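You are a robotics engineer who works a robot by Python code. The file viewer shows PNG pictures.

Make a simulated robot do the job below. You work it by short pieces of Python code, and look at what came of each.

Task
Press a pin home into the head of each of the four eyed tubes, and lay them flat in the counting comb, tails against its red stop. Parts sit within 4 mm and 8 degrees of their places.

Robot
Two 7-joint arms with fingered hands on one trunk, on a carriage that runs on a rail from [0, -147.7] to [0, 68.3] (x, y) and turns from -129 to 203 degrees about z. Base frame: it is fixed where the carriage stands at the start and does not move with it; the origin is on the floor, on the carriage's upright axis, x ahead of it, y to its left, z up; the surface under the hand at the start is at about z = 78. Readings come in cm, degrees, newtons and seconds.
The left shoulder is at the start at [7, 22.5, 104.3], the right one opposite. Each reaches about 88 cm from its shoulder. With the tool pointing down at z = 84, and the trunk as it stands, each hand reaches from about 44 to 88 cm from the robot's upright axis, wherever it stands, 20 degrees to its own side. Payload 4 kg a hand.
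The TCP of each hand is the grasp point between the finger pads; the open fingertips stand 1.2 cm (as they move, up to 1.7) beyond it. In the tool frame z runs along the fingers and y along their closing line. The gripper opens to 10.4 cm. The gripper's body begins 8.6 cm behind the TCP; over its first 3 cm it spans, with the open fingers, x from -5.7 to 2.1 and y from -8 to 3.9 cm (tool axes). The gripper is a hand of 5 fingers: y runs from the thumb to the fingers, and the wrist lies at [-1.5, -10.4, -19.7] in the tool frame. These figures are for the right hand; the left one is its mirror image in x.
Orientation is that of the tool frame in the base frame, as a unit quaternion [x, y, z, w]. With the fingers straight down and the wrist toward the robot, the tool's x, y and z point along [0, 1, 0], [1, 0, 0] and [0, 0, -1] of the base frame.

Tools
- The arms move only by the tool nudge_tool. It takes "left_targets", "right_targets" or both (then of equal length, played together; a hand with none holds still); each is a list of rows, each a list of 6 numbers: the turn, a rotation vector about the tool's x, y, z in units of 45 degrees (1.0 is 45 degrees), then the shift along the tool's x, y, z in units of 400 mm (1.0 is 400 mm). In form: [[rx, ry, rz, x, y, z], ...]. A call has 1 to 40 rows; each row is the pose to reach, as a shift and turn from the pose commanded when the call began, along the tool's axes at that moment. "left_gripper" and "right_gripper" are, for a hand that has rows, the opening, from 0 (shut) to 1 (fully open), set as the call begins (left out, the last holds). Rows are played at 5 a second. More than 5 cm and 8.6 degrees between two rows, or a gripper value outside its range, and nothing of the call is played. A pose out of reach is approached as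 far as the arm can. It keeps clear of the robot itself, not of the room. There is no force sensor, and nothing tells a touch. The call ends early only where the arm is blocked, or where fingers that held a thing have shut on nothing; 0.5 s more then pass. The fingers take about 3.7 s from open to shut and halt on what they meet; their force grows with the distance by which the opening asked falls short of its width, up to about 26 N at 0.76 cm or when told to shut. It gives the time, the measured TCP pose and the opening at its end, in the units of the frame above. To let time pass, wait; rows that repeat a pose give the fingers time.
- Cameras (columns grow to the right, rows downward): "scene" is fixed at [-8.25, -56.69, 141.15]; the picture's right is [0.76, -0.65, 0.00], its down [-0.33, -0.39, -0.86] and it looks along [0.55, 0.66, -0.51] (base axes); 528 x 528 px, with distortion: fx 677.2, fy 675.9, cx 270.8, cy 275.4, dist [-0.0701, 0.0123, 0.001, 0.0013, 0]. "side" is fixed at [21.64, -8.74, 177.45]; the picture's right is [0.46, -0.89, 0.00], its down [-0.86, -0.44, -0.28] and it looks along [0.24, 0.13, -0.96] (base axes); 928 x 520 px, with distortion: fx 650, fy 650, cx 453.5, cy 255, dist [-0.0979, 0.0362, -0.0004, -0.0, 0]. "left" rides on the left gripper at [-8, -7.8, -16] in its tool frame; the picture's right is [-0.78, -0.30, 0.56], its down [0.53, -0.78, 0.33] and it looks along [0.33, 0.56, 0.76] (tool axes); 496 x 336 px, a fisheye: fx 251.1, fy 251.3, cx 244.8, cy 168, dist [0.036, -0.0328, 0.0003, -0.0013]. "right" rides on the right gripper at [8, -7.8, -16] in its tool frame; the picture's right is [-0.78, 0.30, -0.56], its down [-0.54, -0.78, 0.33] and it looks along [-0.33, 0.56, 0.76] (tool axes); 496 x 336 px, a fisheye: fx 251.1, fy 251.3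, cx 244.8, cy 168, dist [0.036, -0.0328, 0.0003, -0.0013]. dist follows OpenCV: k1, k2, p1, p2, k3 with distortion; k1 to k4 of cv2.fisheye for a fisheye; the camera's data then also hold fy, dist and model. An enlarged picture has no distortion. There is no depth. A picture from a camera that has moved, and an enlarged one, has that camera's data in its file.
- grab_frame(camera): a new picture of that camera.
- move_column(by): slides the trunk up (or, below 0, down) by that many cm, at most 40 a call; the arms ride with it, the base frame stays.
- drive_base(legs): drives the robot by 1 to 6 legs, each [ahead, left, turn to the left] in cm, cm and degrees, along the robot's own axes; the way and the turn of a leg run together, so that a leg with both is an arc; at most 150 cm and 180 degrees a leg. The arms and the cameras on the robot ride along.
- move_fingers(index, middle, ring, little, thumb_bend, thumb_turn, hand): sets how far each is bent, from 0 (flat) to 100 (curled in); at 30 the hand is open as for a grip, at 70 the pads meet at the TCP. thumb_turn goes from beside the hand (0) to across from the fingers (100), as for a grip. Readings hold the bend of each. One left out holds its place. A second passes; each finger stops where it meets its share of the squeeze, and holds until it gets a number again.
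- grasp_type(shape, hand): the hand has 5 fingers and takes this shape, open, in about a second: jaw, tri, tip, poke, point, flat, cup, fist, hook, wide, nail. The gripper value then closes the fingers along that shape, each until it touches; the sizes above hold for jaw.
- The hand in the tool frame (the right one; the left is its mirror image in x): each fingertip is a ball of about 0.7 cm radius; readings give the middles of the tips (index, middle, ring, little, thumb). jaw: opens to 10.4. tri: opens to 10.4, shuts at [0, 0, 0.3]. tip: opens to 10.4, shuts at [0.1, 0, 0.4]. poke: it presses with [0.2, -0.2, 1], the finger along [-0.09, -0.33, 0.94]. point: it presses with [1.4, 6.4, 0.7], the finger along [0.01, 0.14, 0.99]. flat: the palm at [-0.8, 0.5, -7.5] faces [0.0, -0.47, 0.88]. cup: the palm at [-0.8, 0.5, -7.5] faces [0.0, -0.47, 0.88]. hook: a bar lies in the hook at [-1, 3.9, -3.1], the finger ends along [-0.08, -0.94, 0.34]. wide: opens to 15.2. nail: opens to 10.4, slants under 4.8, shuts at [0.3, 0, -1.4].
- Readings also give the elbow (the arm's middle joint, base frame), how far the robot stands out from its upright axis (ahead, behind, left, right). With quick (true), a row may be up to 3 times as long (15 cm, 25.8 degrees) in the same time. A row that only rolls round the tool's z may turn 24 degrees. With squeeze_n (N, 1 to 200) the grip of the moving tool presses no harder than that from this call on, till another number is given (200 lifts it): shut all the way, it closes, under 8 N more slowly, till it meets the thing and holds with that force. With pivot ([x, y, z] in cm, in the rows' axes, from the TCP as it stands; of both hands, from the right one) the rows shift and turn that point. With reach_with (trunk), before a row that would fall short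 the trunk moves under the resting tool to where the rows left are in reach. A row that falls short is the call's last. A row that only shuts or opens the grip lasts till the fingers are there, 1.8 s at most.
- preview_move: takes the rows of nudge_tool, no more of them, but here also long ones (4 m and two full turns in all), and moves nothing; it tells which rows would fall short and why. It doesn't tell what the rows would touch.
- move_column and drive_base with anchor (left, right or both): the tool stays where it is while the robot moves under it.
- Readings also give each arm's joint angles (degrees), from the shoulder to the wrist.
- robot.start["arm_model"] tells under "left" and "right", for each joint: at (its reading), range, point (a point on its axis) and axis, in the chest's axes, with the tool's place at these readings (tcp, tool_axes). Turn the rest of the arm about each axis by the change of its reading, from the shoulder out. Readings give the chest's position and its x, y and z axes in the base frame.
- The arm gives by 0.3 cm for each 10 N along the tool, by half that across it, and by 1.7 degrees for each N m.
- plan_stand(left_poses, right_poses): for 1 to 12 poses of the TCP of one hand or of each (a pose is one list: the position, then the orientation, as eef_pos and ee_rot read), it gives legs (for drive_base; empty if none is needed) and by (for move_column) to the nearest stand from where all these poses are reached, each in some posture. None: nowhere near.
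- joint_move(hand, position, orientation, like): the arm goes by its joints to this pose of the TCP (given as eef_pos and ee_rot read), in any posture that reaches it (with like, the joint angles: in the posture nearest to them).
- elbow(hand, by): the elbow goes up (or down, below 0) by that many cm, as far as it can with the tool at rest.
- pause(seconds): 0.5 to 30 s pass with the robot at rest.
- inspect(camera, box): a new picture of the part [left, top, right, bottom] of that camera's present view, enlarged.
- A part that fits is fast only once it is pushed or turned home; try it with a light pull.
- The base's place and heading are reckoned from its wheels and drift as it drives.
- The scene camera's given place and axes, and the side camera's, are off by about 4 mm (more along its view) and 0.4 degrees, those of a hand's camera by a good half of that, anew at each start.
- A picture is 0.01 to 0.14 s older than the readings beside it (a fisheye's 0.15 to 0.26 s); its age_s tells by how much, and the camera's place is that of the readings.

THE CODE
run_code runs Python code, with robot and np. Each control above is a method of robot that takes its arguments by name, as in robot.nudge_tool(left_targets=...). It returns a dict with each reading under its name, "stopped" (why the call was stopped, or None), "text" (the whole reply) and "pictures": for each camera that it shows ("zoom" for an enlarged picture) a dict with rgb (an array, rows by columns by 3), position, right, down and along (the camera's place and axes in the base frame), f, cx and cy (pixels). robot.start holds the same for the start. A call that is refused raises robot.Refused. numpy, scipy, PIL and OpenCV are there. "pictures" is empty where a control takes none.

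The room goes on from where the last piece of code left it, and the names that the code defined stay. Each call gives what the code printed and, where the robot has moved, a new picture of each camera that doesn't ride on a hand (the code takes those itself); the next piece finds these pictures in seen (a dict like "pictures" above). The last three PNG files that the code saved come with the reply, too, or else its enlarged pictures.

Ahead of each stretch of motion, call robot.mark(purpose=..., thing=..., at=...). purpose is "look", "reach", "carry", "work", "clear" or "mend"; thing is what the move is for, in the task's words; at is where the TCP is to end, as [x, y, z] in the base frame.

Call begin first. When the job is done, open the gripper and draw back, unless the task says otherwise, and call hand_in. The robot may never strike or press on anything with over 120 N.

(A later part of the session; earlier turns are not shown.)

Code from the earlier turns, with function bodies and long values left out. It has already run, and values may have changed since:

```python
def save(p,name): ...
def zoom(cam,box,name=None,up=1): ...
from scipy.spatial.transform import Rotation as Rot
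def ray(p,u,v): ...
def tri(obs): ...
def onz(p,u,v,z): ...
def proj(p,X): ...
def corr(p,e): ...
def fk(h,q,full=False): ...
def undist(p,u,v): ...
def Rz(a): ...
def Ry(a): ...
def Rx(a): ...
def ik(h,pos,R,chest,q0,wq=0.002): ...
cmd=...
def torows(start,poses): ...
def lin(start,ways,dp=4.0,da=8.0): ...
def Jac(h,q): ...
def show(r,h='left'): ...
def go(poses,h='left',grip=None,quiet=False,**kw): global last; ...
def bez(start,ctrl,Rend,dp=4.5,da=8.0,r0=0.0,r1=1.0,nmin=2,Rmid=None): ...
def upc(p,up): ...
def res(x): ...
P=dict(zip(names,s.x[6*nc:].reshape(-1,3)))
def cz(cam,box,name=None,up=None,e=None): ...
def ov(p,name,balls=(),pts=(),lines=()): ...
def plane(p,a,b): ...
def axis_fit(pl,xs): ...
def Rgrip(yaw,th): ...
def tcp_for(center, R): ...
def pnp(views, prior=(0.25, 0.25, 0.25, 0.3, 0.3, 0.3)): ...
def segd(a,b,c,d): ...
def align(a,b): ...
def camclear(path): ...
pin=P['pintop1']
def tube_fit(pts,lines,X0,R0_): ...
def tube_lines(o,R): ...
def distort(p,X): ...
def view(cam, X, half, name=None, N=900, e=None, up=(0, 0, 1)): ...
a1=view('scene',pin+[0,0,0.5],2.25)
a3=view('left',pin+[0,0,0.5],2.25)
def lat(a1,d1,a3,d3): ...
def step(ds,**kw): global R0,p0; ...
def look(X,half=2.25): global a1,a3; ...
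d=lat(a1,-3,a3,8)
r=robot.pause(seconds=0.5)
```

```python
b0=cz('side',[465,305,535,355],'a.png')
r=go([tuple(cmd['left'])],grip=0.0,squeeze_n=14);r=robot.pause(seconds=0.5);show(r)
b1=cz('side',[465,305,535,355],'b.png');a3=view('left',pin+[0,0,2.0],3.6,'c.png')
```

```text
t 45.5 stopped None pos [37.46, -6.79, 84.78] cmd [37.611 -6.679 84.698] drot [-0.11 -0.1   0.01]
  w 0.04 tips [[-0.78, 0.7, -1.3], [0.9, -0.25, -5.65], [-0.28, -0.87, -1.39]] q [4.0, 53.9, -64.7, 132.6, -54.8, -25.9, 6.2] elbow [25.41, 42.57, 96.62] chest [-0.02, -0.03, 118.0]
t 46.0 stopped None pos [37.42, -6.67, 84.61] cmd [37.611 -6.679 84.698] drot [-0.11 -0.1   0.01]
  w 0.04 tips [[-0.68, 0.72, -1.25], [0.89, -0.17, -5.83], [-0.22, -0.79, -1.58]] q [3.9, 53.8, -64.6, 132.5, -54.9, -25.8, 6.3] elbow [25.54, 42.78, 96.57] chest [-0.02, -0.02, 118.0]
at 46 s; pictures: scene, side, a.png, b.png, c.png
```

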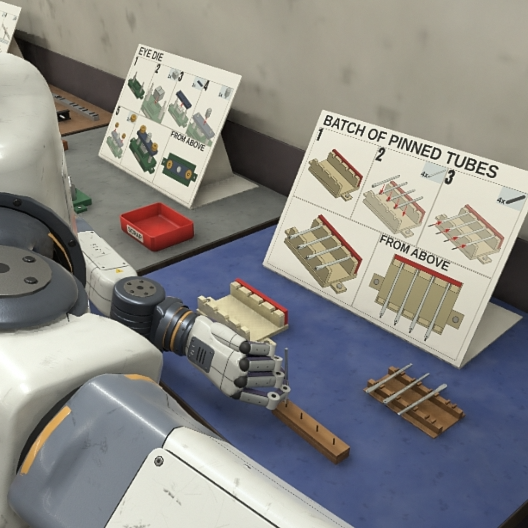

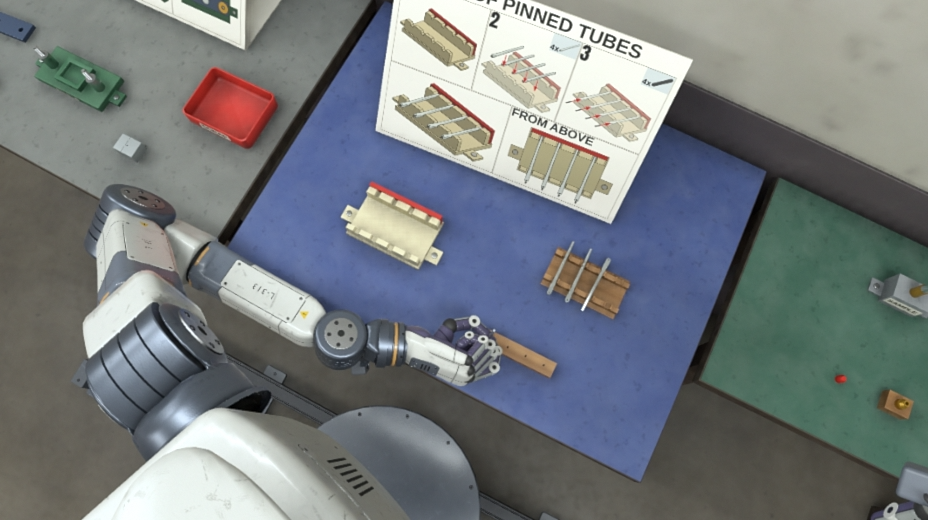

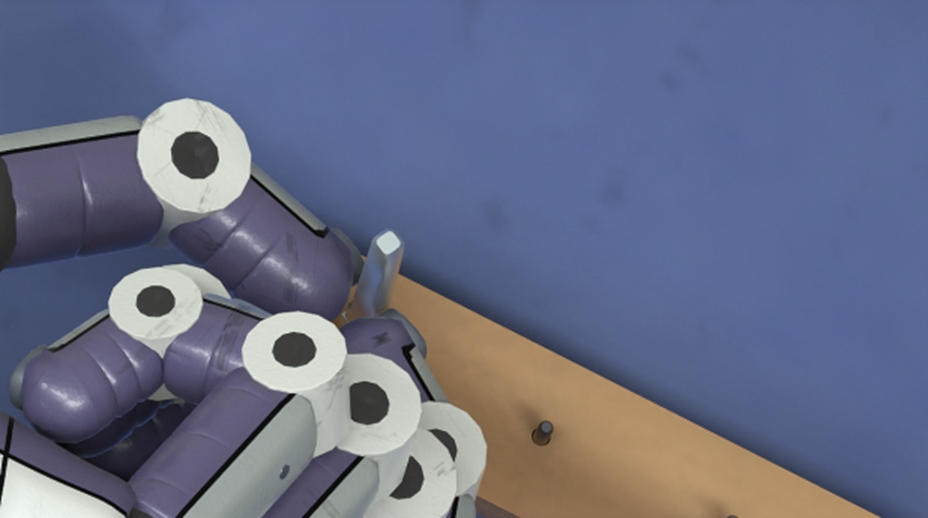

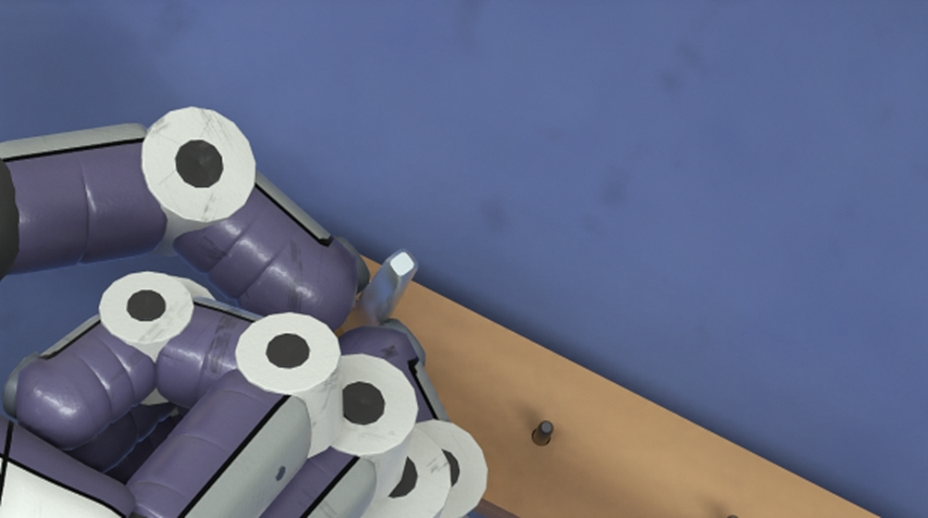

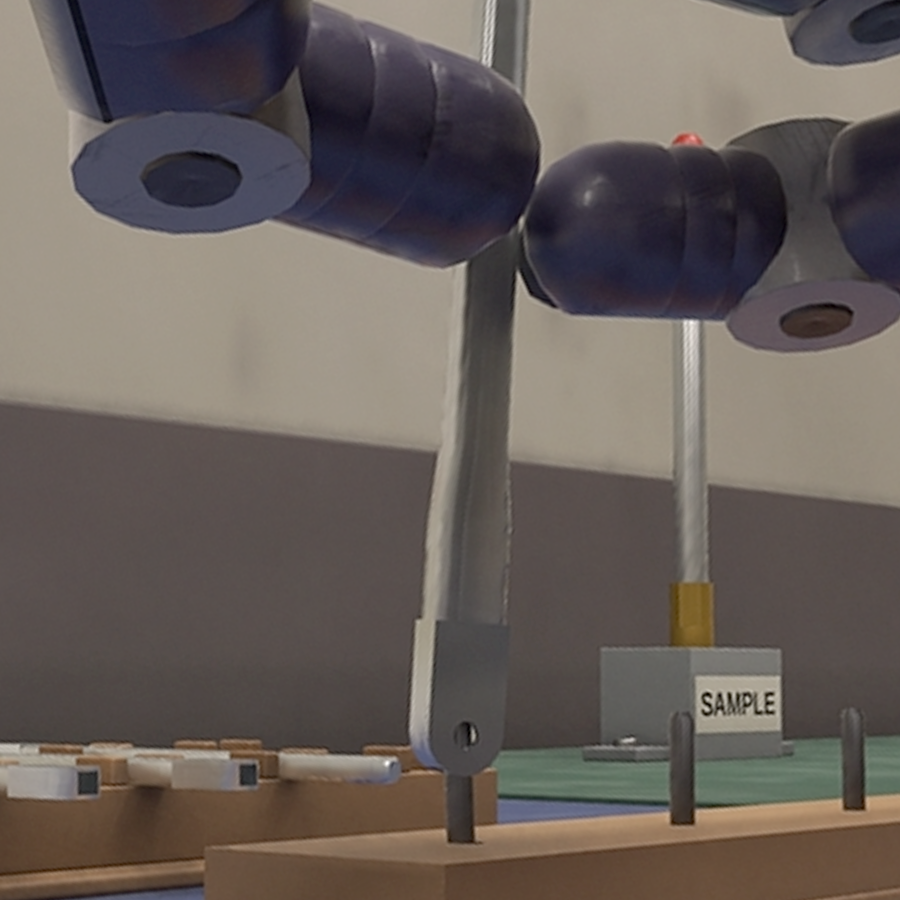

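```python
d=lat(a1,5,a3,-32);print(d)
r=step([d*0.6+[0,0,-0.05],d+[0,0,-0.2],d+[0,0,-0.35],d+[0,0,-0.5]]);r=robot.pause(seconds=0.5);show(r)
a1=view('scene',pin+[0,0,0.5],2.25,'a.png');b1=cz('side',[465,305,535,355],'b.png');a3=view('left',pin+[0,0,2.0],3.6,'c.png')
```

```text
[0.124 0.101 0.   ]
t 47.0 stopped None pos [37.67, -6.66, 84.38] cmd [37.735 -6.578 84.198] drot [-0.26 -0.06  0.03]
  w 0.02 tips [[-0.73, 0.72, -1.41], [0.89, -0.17, -5.83], [-0.21, -0.86, -1.53]] q [3.2, 53.9, -63.8, 131.8, -56.3, -25.0, 7.6] elbow [25.08, 42.71, 96.49] chest [-0.06, -0.03, 118.0]
t 47.5 stopped None pos [37.71, -6.51, 84.16] cmd [37.735 -6.578 84.198] drot [-0.11 -0.1   0.01]
  w 0.01 tips [[-0.68, 0.61, -1.36], [0.89, -0.17, -5.83], [-0.3, -0.93, -1.5]] q [3.1, 53.9, -63.9, 131.7, -56.3, -25.0, 7.5] elbow [25.08, 42.71, 96.49] chest [-0.03, -0.02, 117.99]
at 47 s; pictures: scene, side, a.png, b.png, c.png
```

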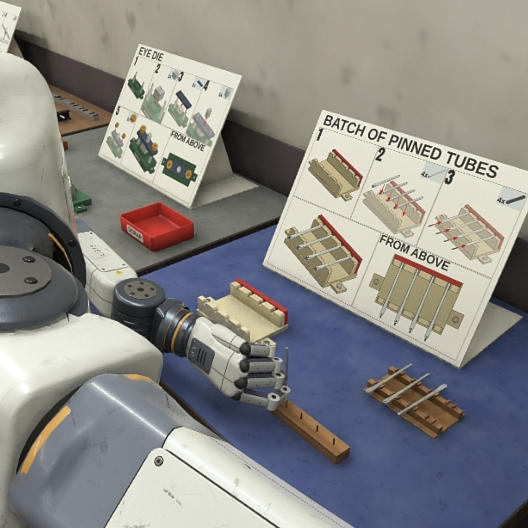

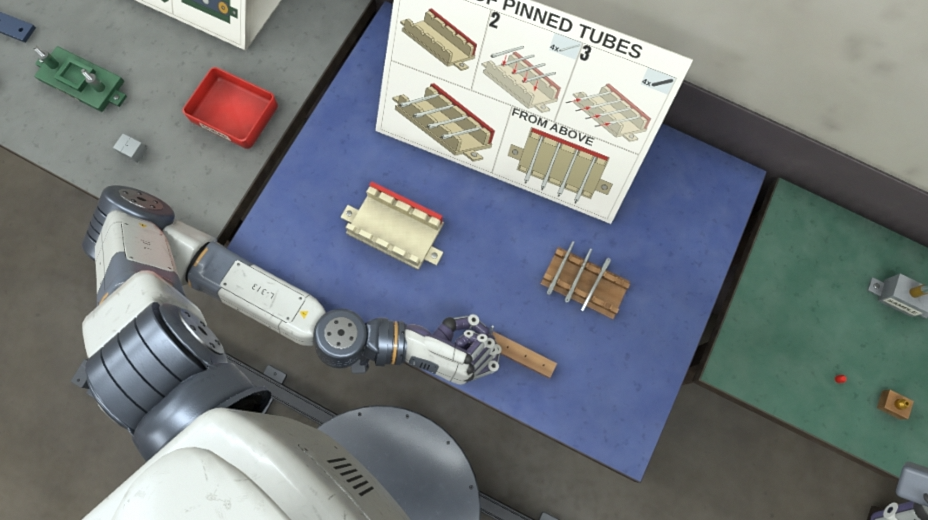

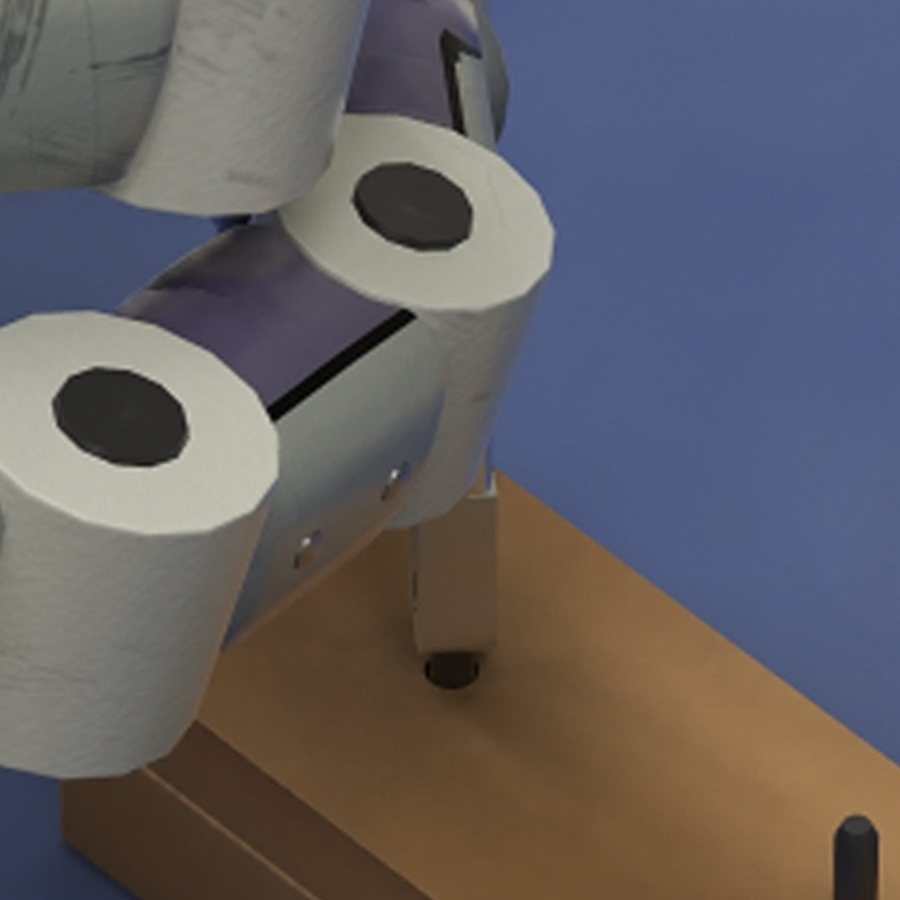

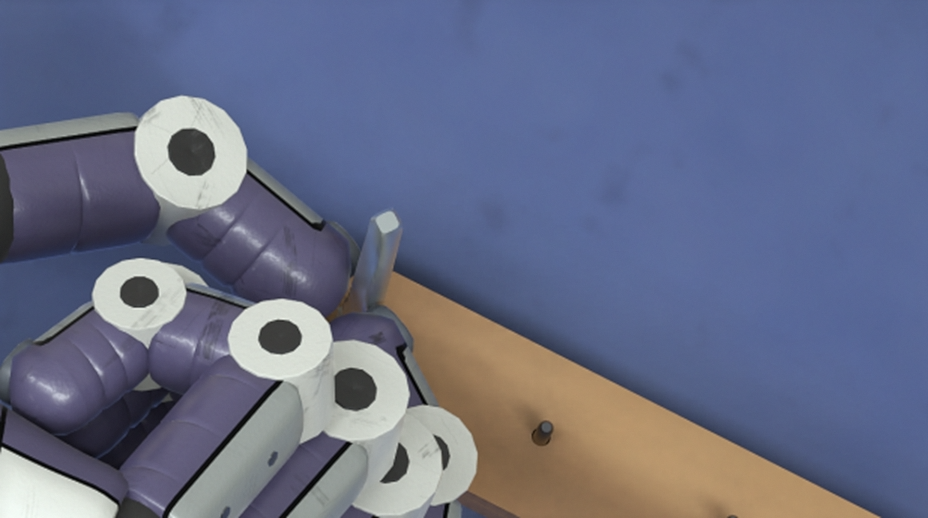

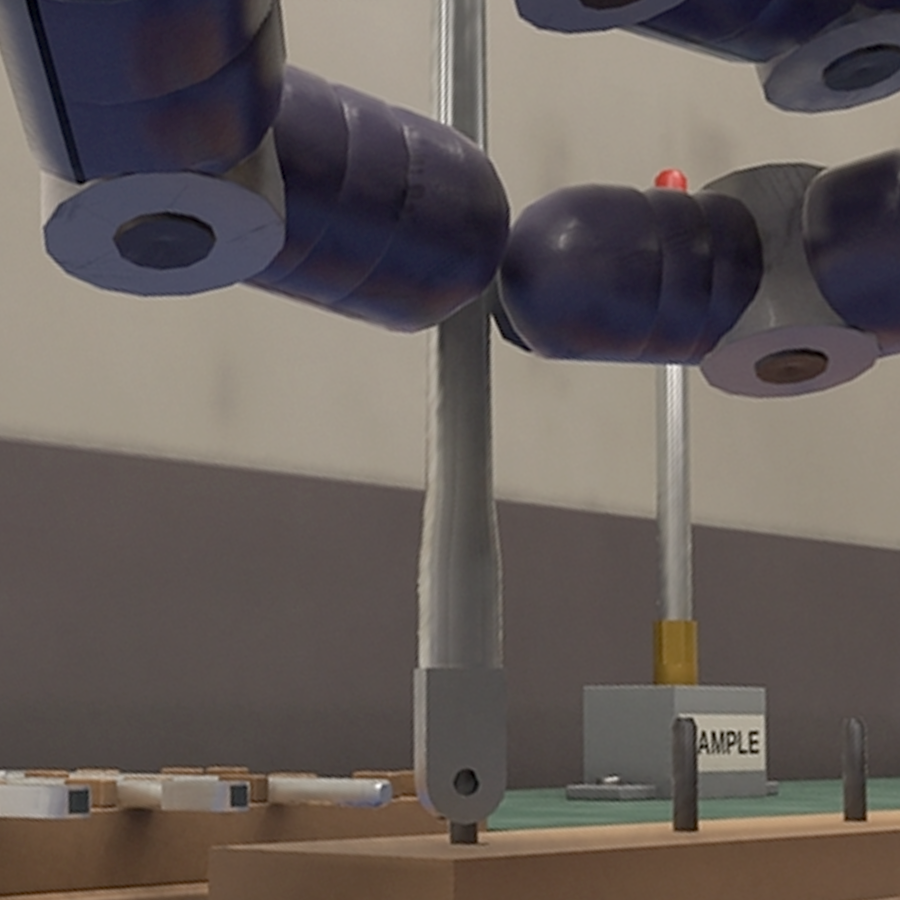

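```python
r=step([[0,0,-0.12],[0,0,-0.25]]);r=robot.pause(seconds=0.5);show(r)
b1=cz('side',[465,305,535,355],'b.png');a3=view('left',pin+[0,0,2.0],3.6,'c.png')
```

```text
t 48.1 stopped None pos [37.69, -6.54, 84.05] cmd [37.735 -6.578 83.948] drot [-0.11 -0.1   0.01]
  w 0.01 tips [[-0.68, 0.61, -1.36], [0.89, -0.17, -5.83], [-0.3, -0.93, -1.5]] q [2.9, 53.6, -63.7, 131.3, -56.8, -24.7, 7.8] elbow [25.05, 42.69, 96.32] chest [-0.05, -0.01, 118.0]
t 48.6 stopped None pos [37.69, -6.55, 84.06] cmd [37.735 -6.578 83.948] drot [-0.11 -0.1   0.01]
  w 0.01 tips [[-0.68, 0.61, -1.36], [0.89, -0.17, -5.83], [-0.3, -0.93, -1.5]] q [2.9, 53.6, -63.7, 131.3, -56.7, -24.7, 7.8] elbow [25.05, 42.69, 96.32] chest [-0.04, -0.01, 118.0]
at 49 s; pictures: scene, side, b.png, c.png
```

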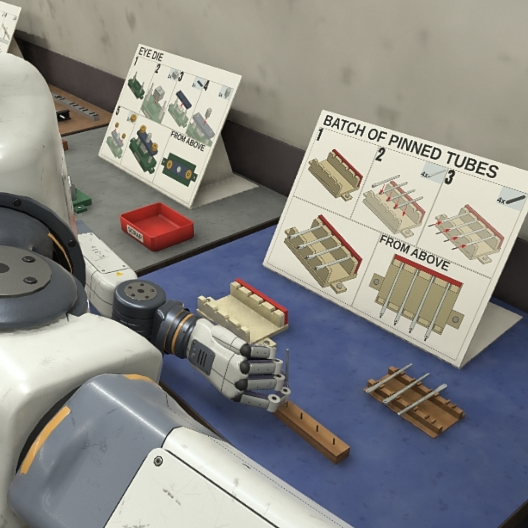

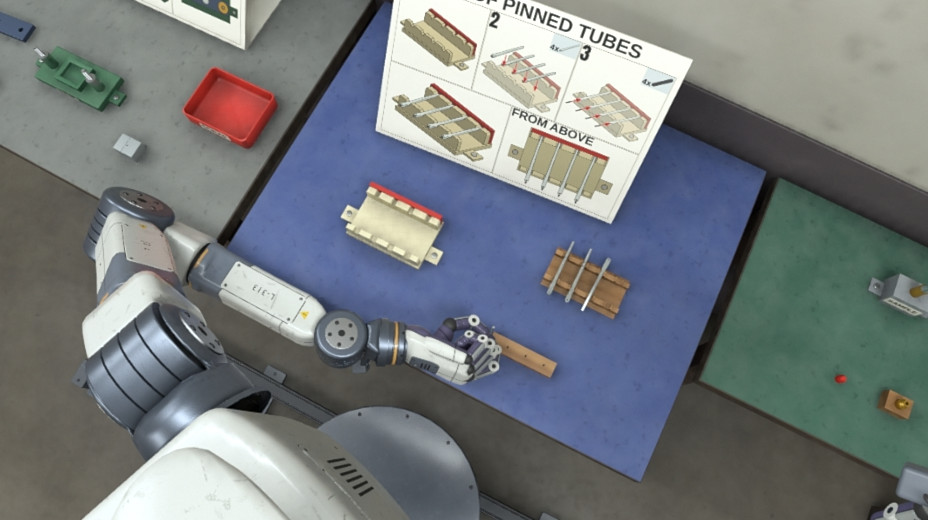

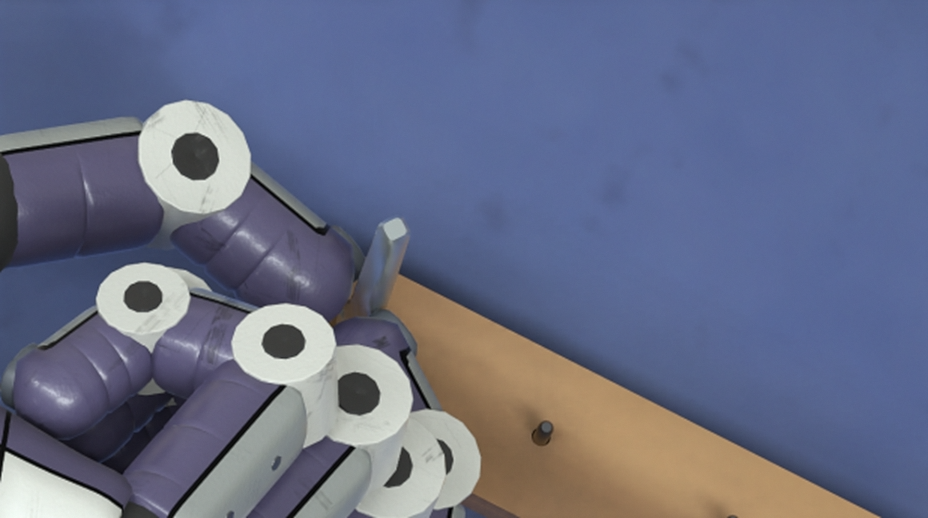

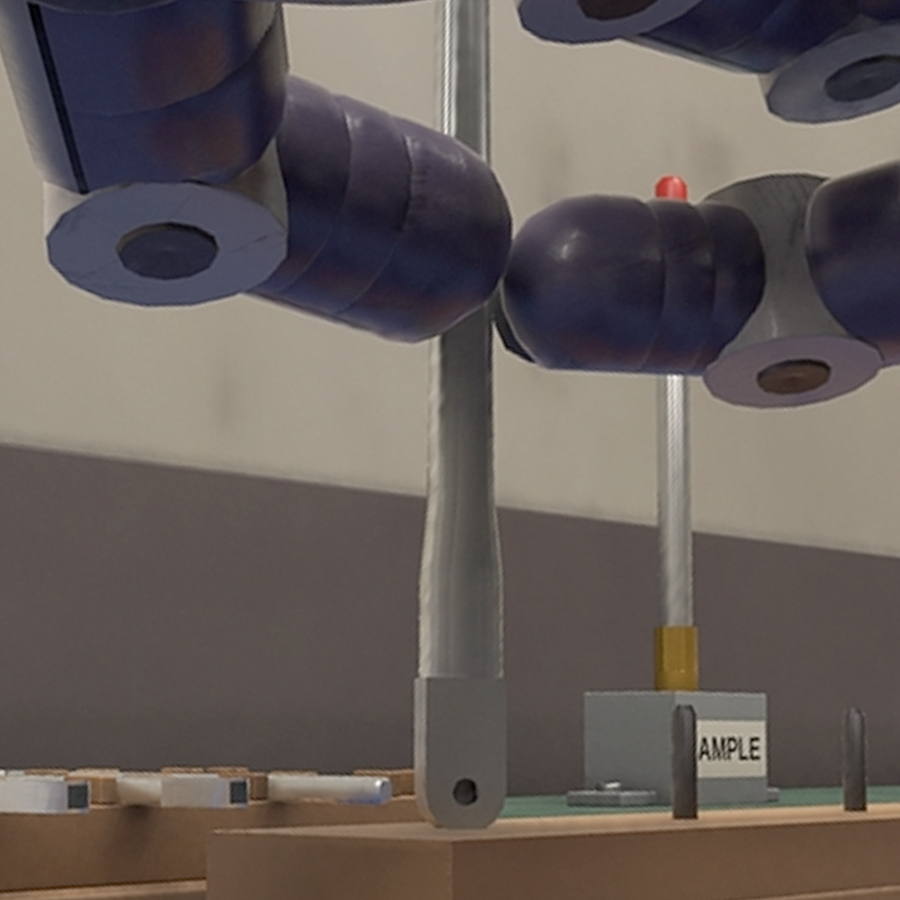

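```python
r=step([[0,0,0.25],[0,0,0.55],[0,0,0.8]]);r=robot.pause(seconds=0.5);show(r)
a1=view('scene',pin+[0,0,0.0],2.25,'a.png');b1=cz('side',[465,305,535,355],'b.png');a3=view('left',pin+[0,0,0],2.25,'c.png')
```

```text
t 49.5 stopped None pos [37.79, -6.55, 84.76] cmd [37.735 -6.578 84.748] drot [-0.11 -0.1   0.01]
  w 0.02 tips [[-0.68, 0.61, -1.36], [0.89, -0.17, -5.83], [-0.44, -0.92, -1.48]] q [4.1, 54.2, -64.3, 132.6, -54.3, -25.6, 6.2] elbow [25.61, 42.9, 97.0] chest [-0.0, -0.02, 118.0]
t 50.0 stopped None pos [37.79, -6.54, 84.76] cmd [37.735 -6.578 84.748] drot [-0.11 -0.1   0.01]
  w 0.02 tips [[-0.68, 0.61, -1.36], [0.89, -0.17, -5.83], [-0.44, -0.92, -1.48]] q [4.1, 54.2, -64.3, 132.6, -54.3, -25.6, 6.2] elbow [25.61, 42.9, 97.0] chest [-0.0, -0.02, 118.0]
at 50 s; pictures: scene, side, a.png, b.png, c.png
```

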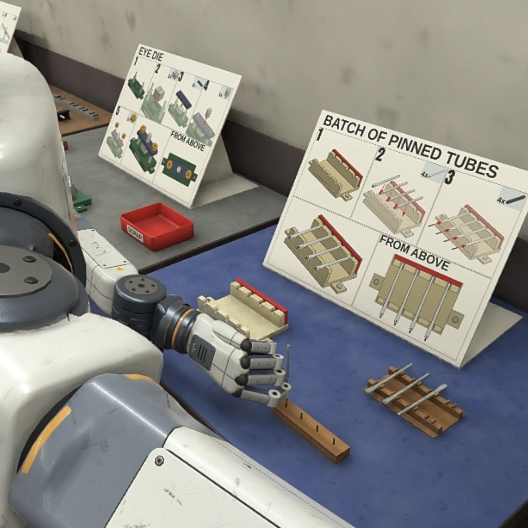

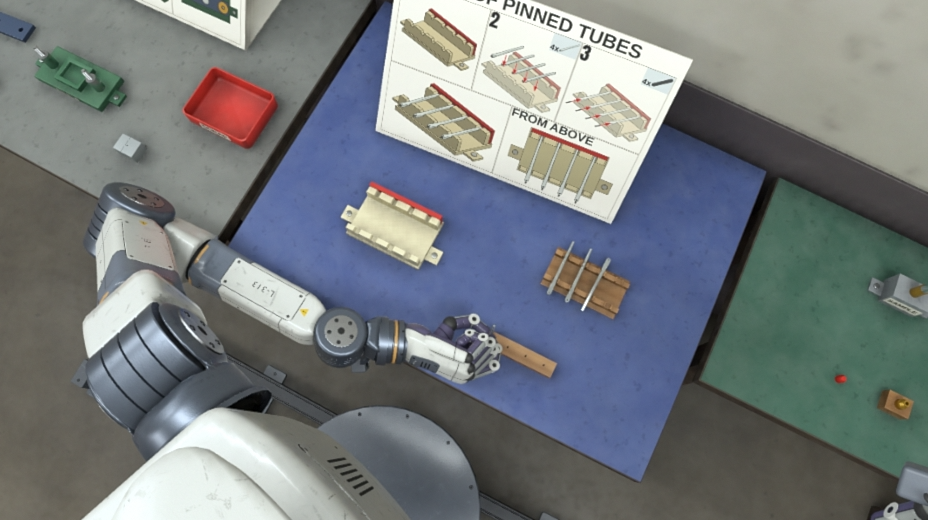

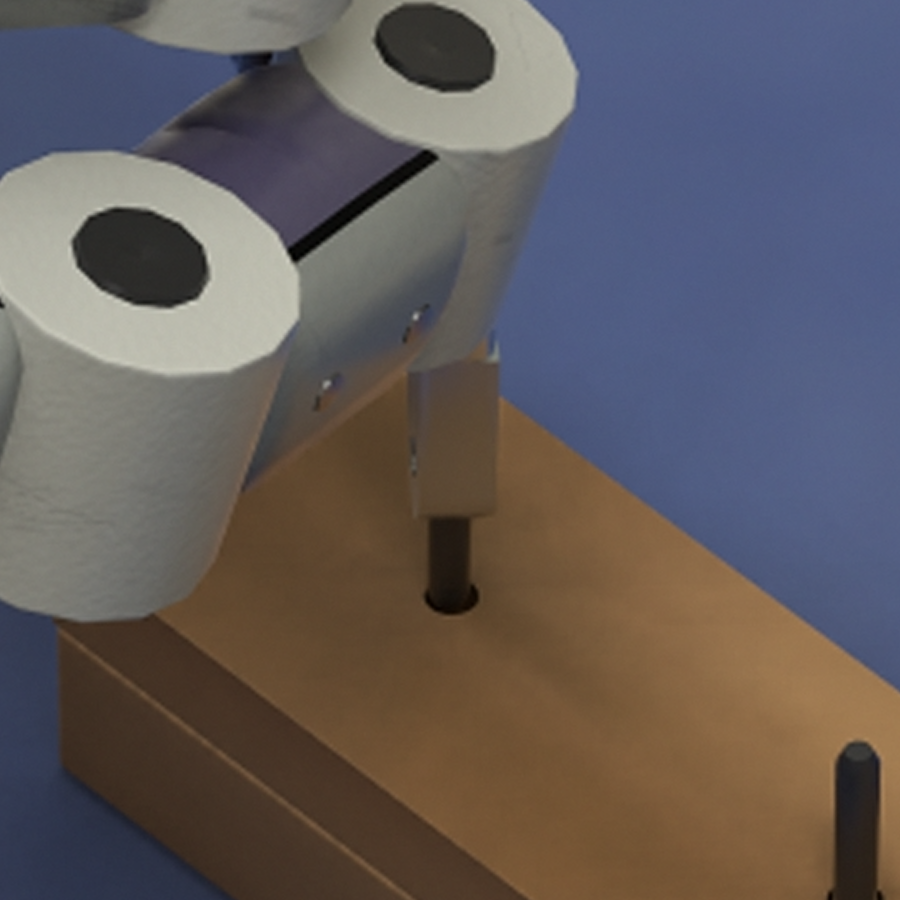

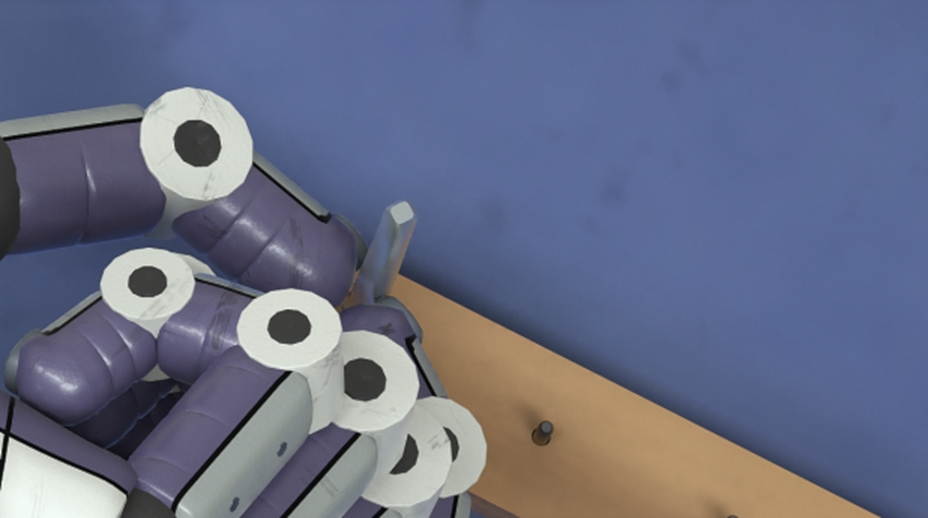

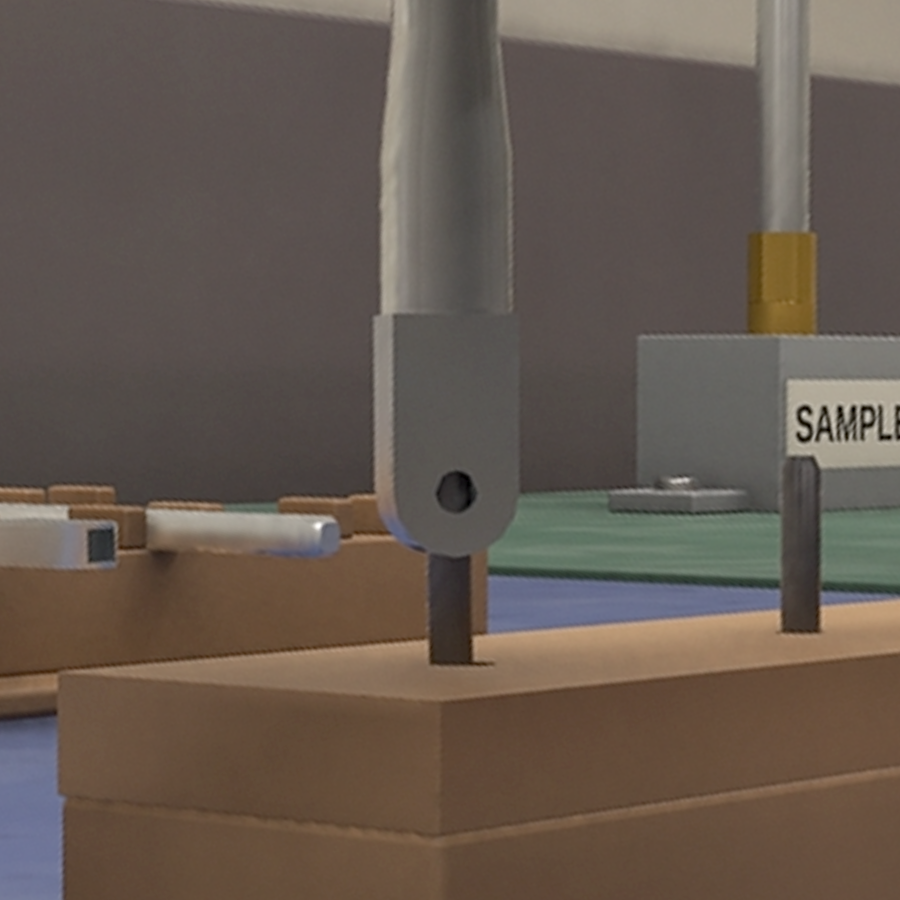

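```python
d=lat(a1,0,a3,8)
r=step([d+[0,0,0.1],d+[0,0,0.2]]);r=robot.pause(seconds=0.5);show(r)
a1=view('scene',pin+[0,0,0.0],2.25,'a.png');a3=view('left',pin+[0,0,0],2.25,'c.png')
```

```text
t 50.6 stopped None pos [37.73, -6.49, 84.81] cmd [37.708 -6.608 84.948] drot [-0.11 -0.1   0.01]
  w 0.02 tips [[-0.74, 0.66, -1.3], [0.89, -0.17, -5.83], [-0.44, -0.92, -1.48]] q [4.3, 54.3, -64.4, 132.8, -53.9, -25.7, 5.9] elbow [25.6, 42.68, 96.94] chest [-0.0, -0.02, 118.0]
t 51.1 stopped None pos [37.72, -6.49, 84.82] cmd [37.708 -6.608 84.948] drot [-0.11 -0.1   0.01]
  w 0.02 tips [[-0.74, 0.66, -1.3], [0.89, -0.17, -5.83], [-0.52, -0.76, -1.46]] q [4.3, 54.3, -64.5, 132.8, -53.9, -25.8, 5.9] elbow [25.6, 42.68, 96.94] chest [-0.0, -0.02, 118.0]
at 51 s; pictures: scene, side, a.png, c.png
```

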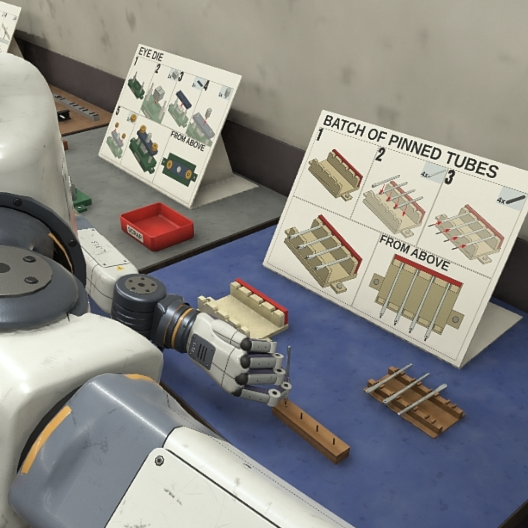

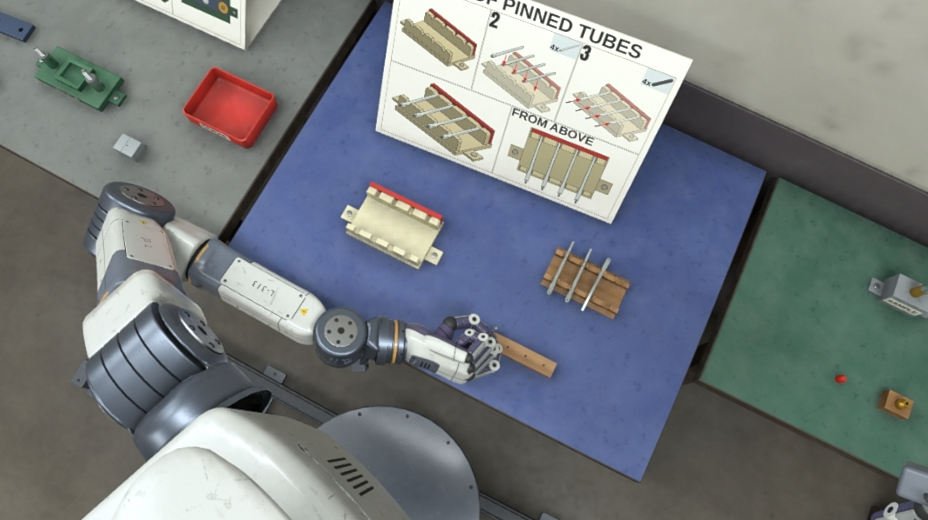

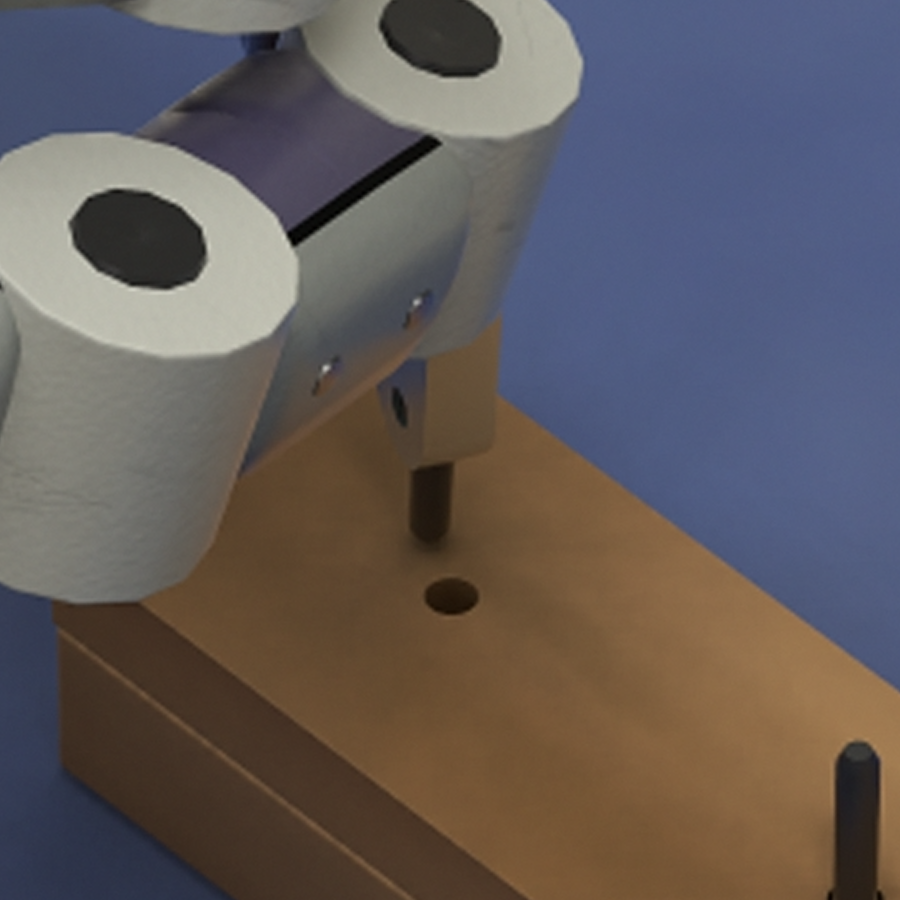

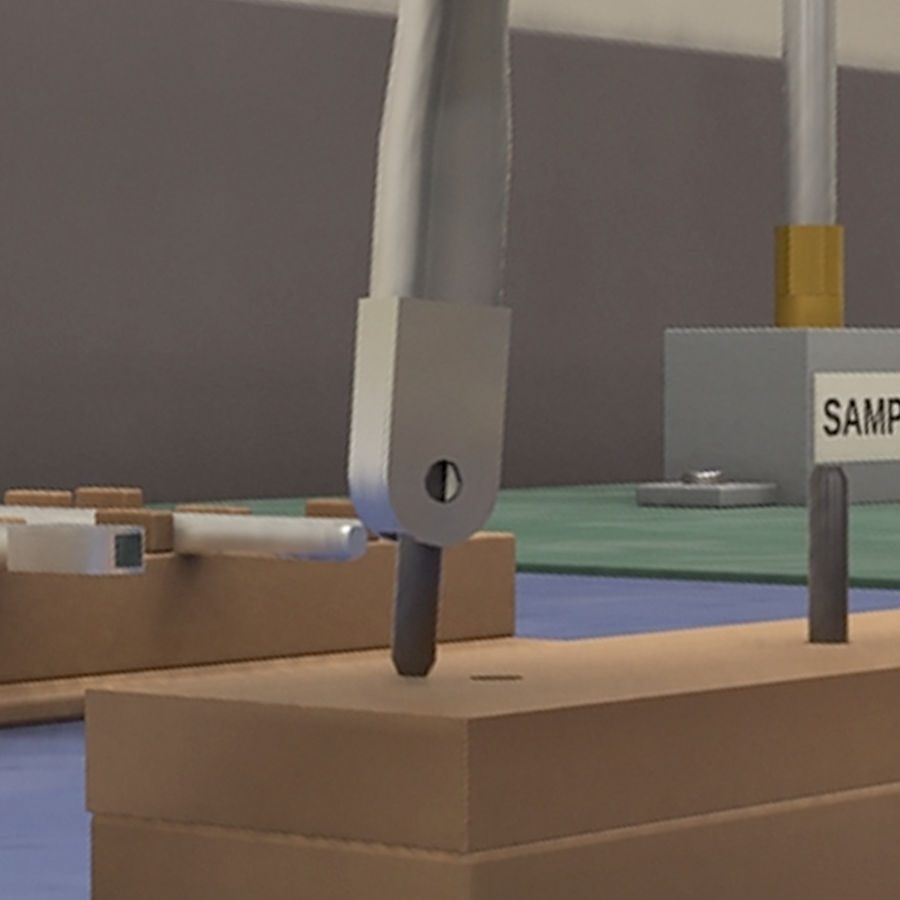

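```python
a2=cz('side',[465,305,535,355],'b.png');w1=view('scene',pin+[0,0,4],4.5,'a.png');w3=view('left',pin+[0,0,2.0],3.6,'c.png')
```

```text
at 51 s; pictures: b.png, a.png, c.png
```

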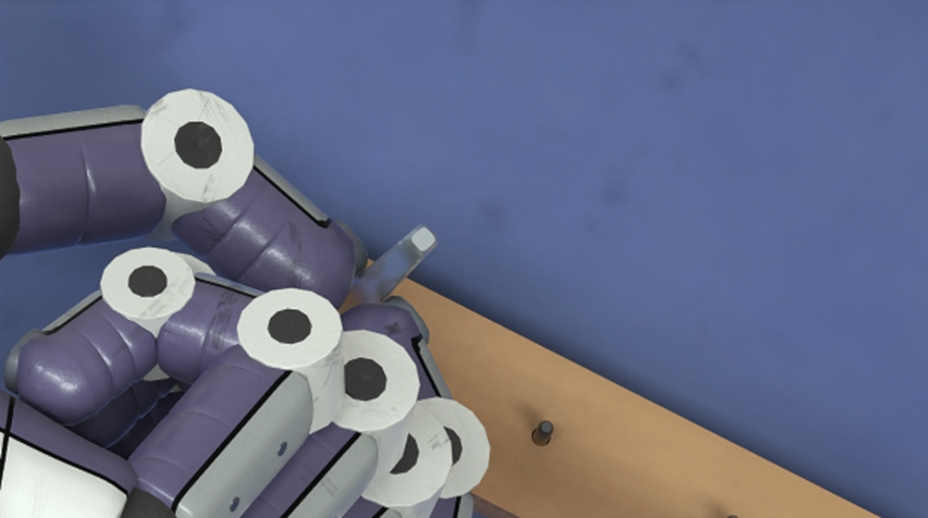

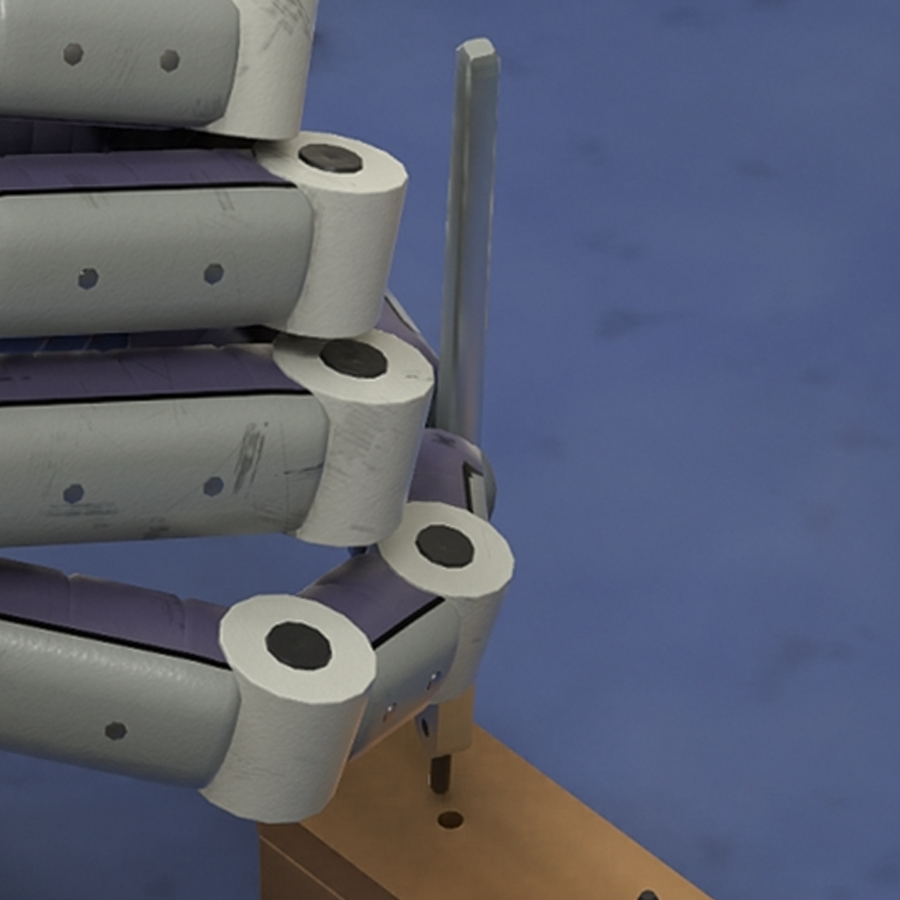

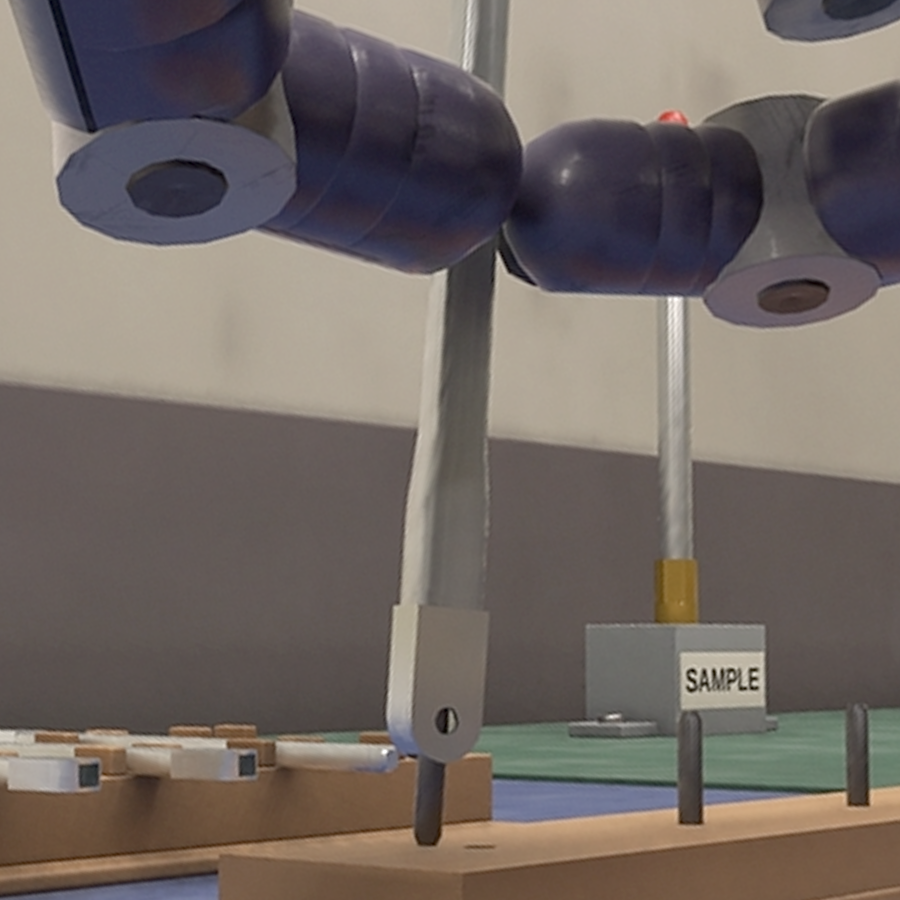

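```python
foot=P['pinbot1']+lat(a1,429-451.5,a3,413-497);tail,e=tri([(w1,478,47),(a2,423,239)]);print(foot,tail,e,np.linalg.norm(tail-foot))
A_=align(tail-foot,[0,0,1]);print(np.degrees(Rot.from_matrix(A_).as_rotvec()))
p0,R0=cmd['left'];pa=foot+A_@(p0-foot)+[0,0,-0.06];Ra=A_@R0
path=lin(cmd['left'],[(pa,Ra)],da=2.3)+[(pa+[0,0,-z],Ra) for z in(0.15,0.3,0.45,0.6)]
print(camclear(path))
robot.mark(purpose='work',thing='first pin, pressed home on the block',at=list(map(float,path[-1][0])))
r=go(path);r=robot.pause(seconds=0.5);show(r)
a1=view('scene',pin+[0,0,0.0],2.25,'a.png');w3=view('left',pin+[0,0,2.0],3.6,'b.png');a3=view('left',pin+[0,0,0],2.25,'c.png')
```

```text
[37.248 -5.821 79.704] [37.031 -6.635 89.977] [0.004, 0.004] 10.307475543824877
[-4.527  1.206  0.   ]
[2.5 2.3 2.1 2.  2.  1.9 1.9]
t 52.8 stopped None pos [37.93, -6.29, 84.6] cmd [37.819 -6.192 84.323] drot [-0.13 -0.2  -0.07]
  w 0.01 tips [[-0.66, 0.75, -1.17], [0.89, -0.17, -5.83], [-0.5, -0.68, -1.62]] q [-2.4, 53.2, -58.0, 130.2, -69.3, -20.4, 21.4] elbow [23.23, 43.49, 96.0] chest [-0.05, -0.01, 117.94]
t 53.3 stopped None pos [37.92, -6.23, 84.5] cmd [37.819 -6.192 84.323] drot [-0.13 -0.2  -0.07]
  w 0.03 tips [[-0.49, 0.76, -1.15], [0.89, -0.17, -5.83], [-0.45, -0.7, -1.65]] q [-2.4, 53.2, -57.9, 130.1, -69.4, -20.3, 21.5] elbow [23.23, 43.49, 96.0] chest [-0.03, -0.01, 117.92]
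at 53 s; pictures: scene, side, a.png, b.png, c.png
```

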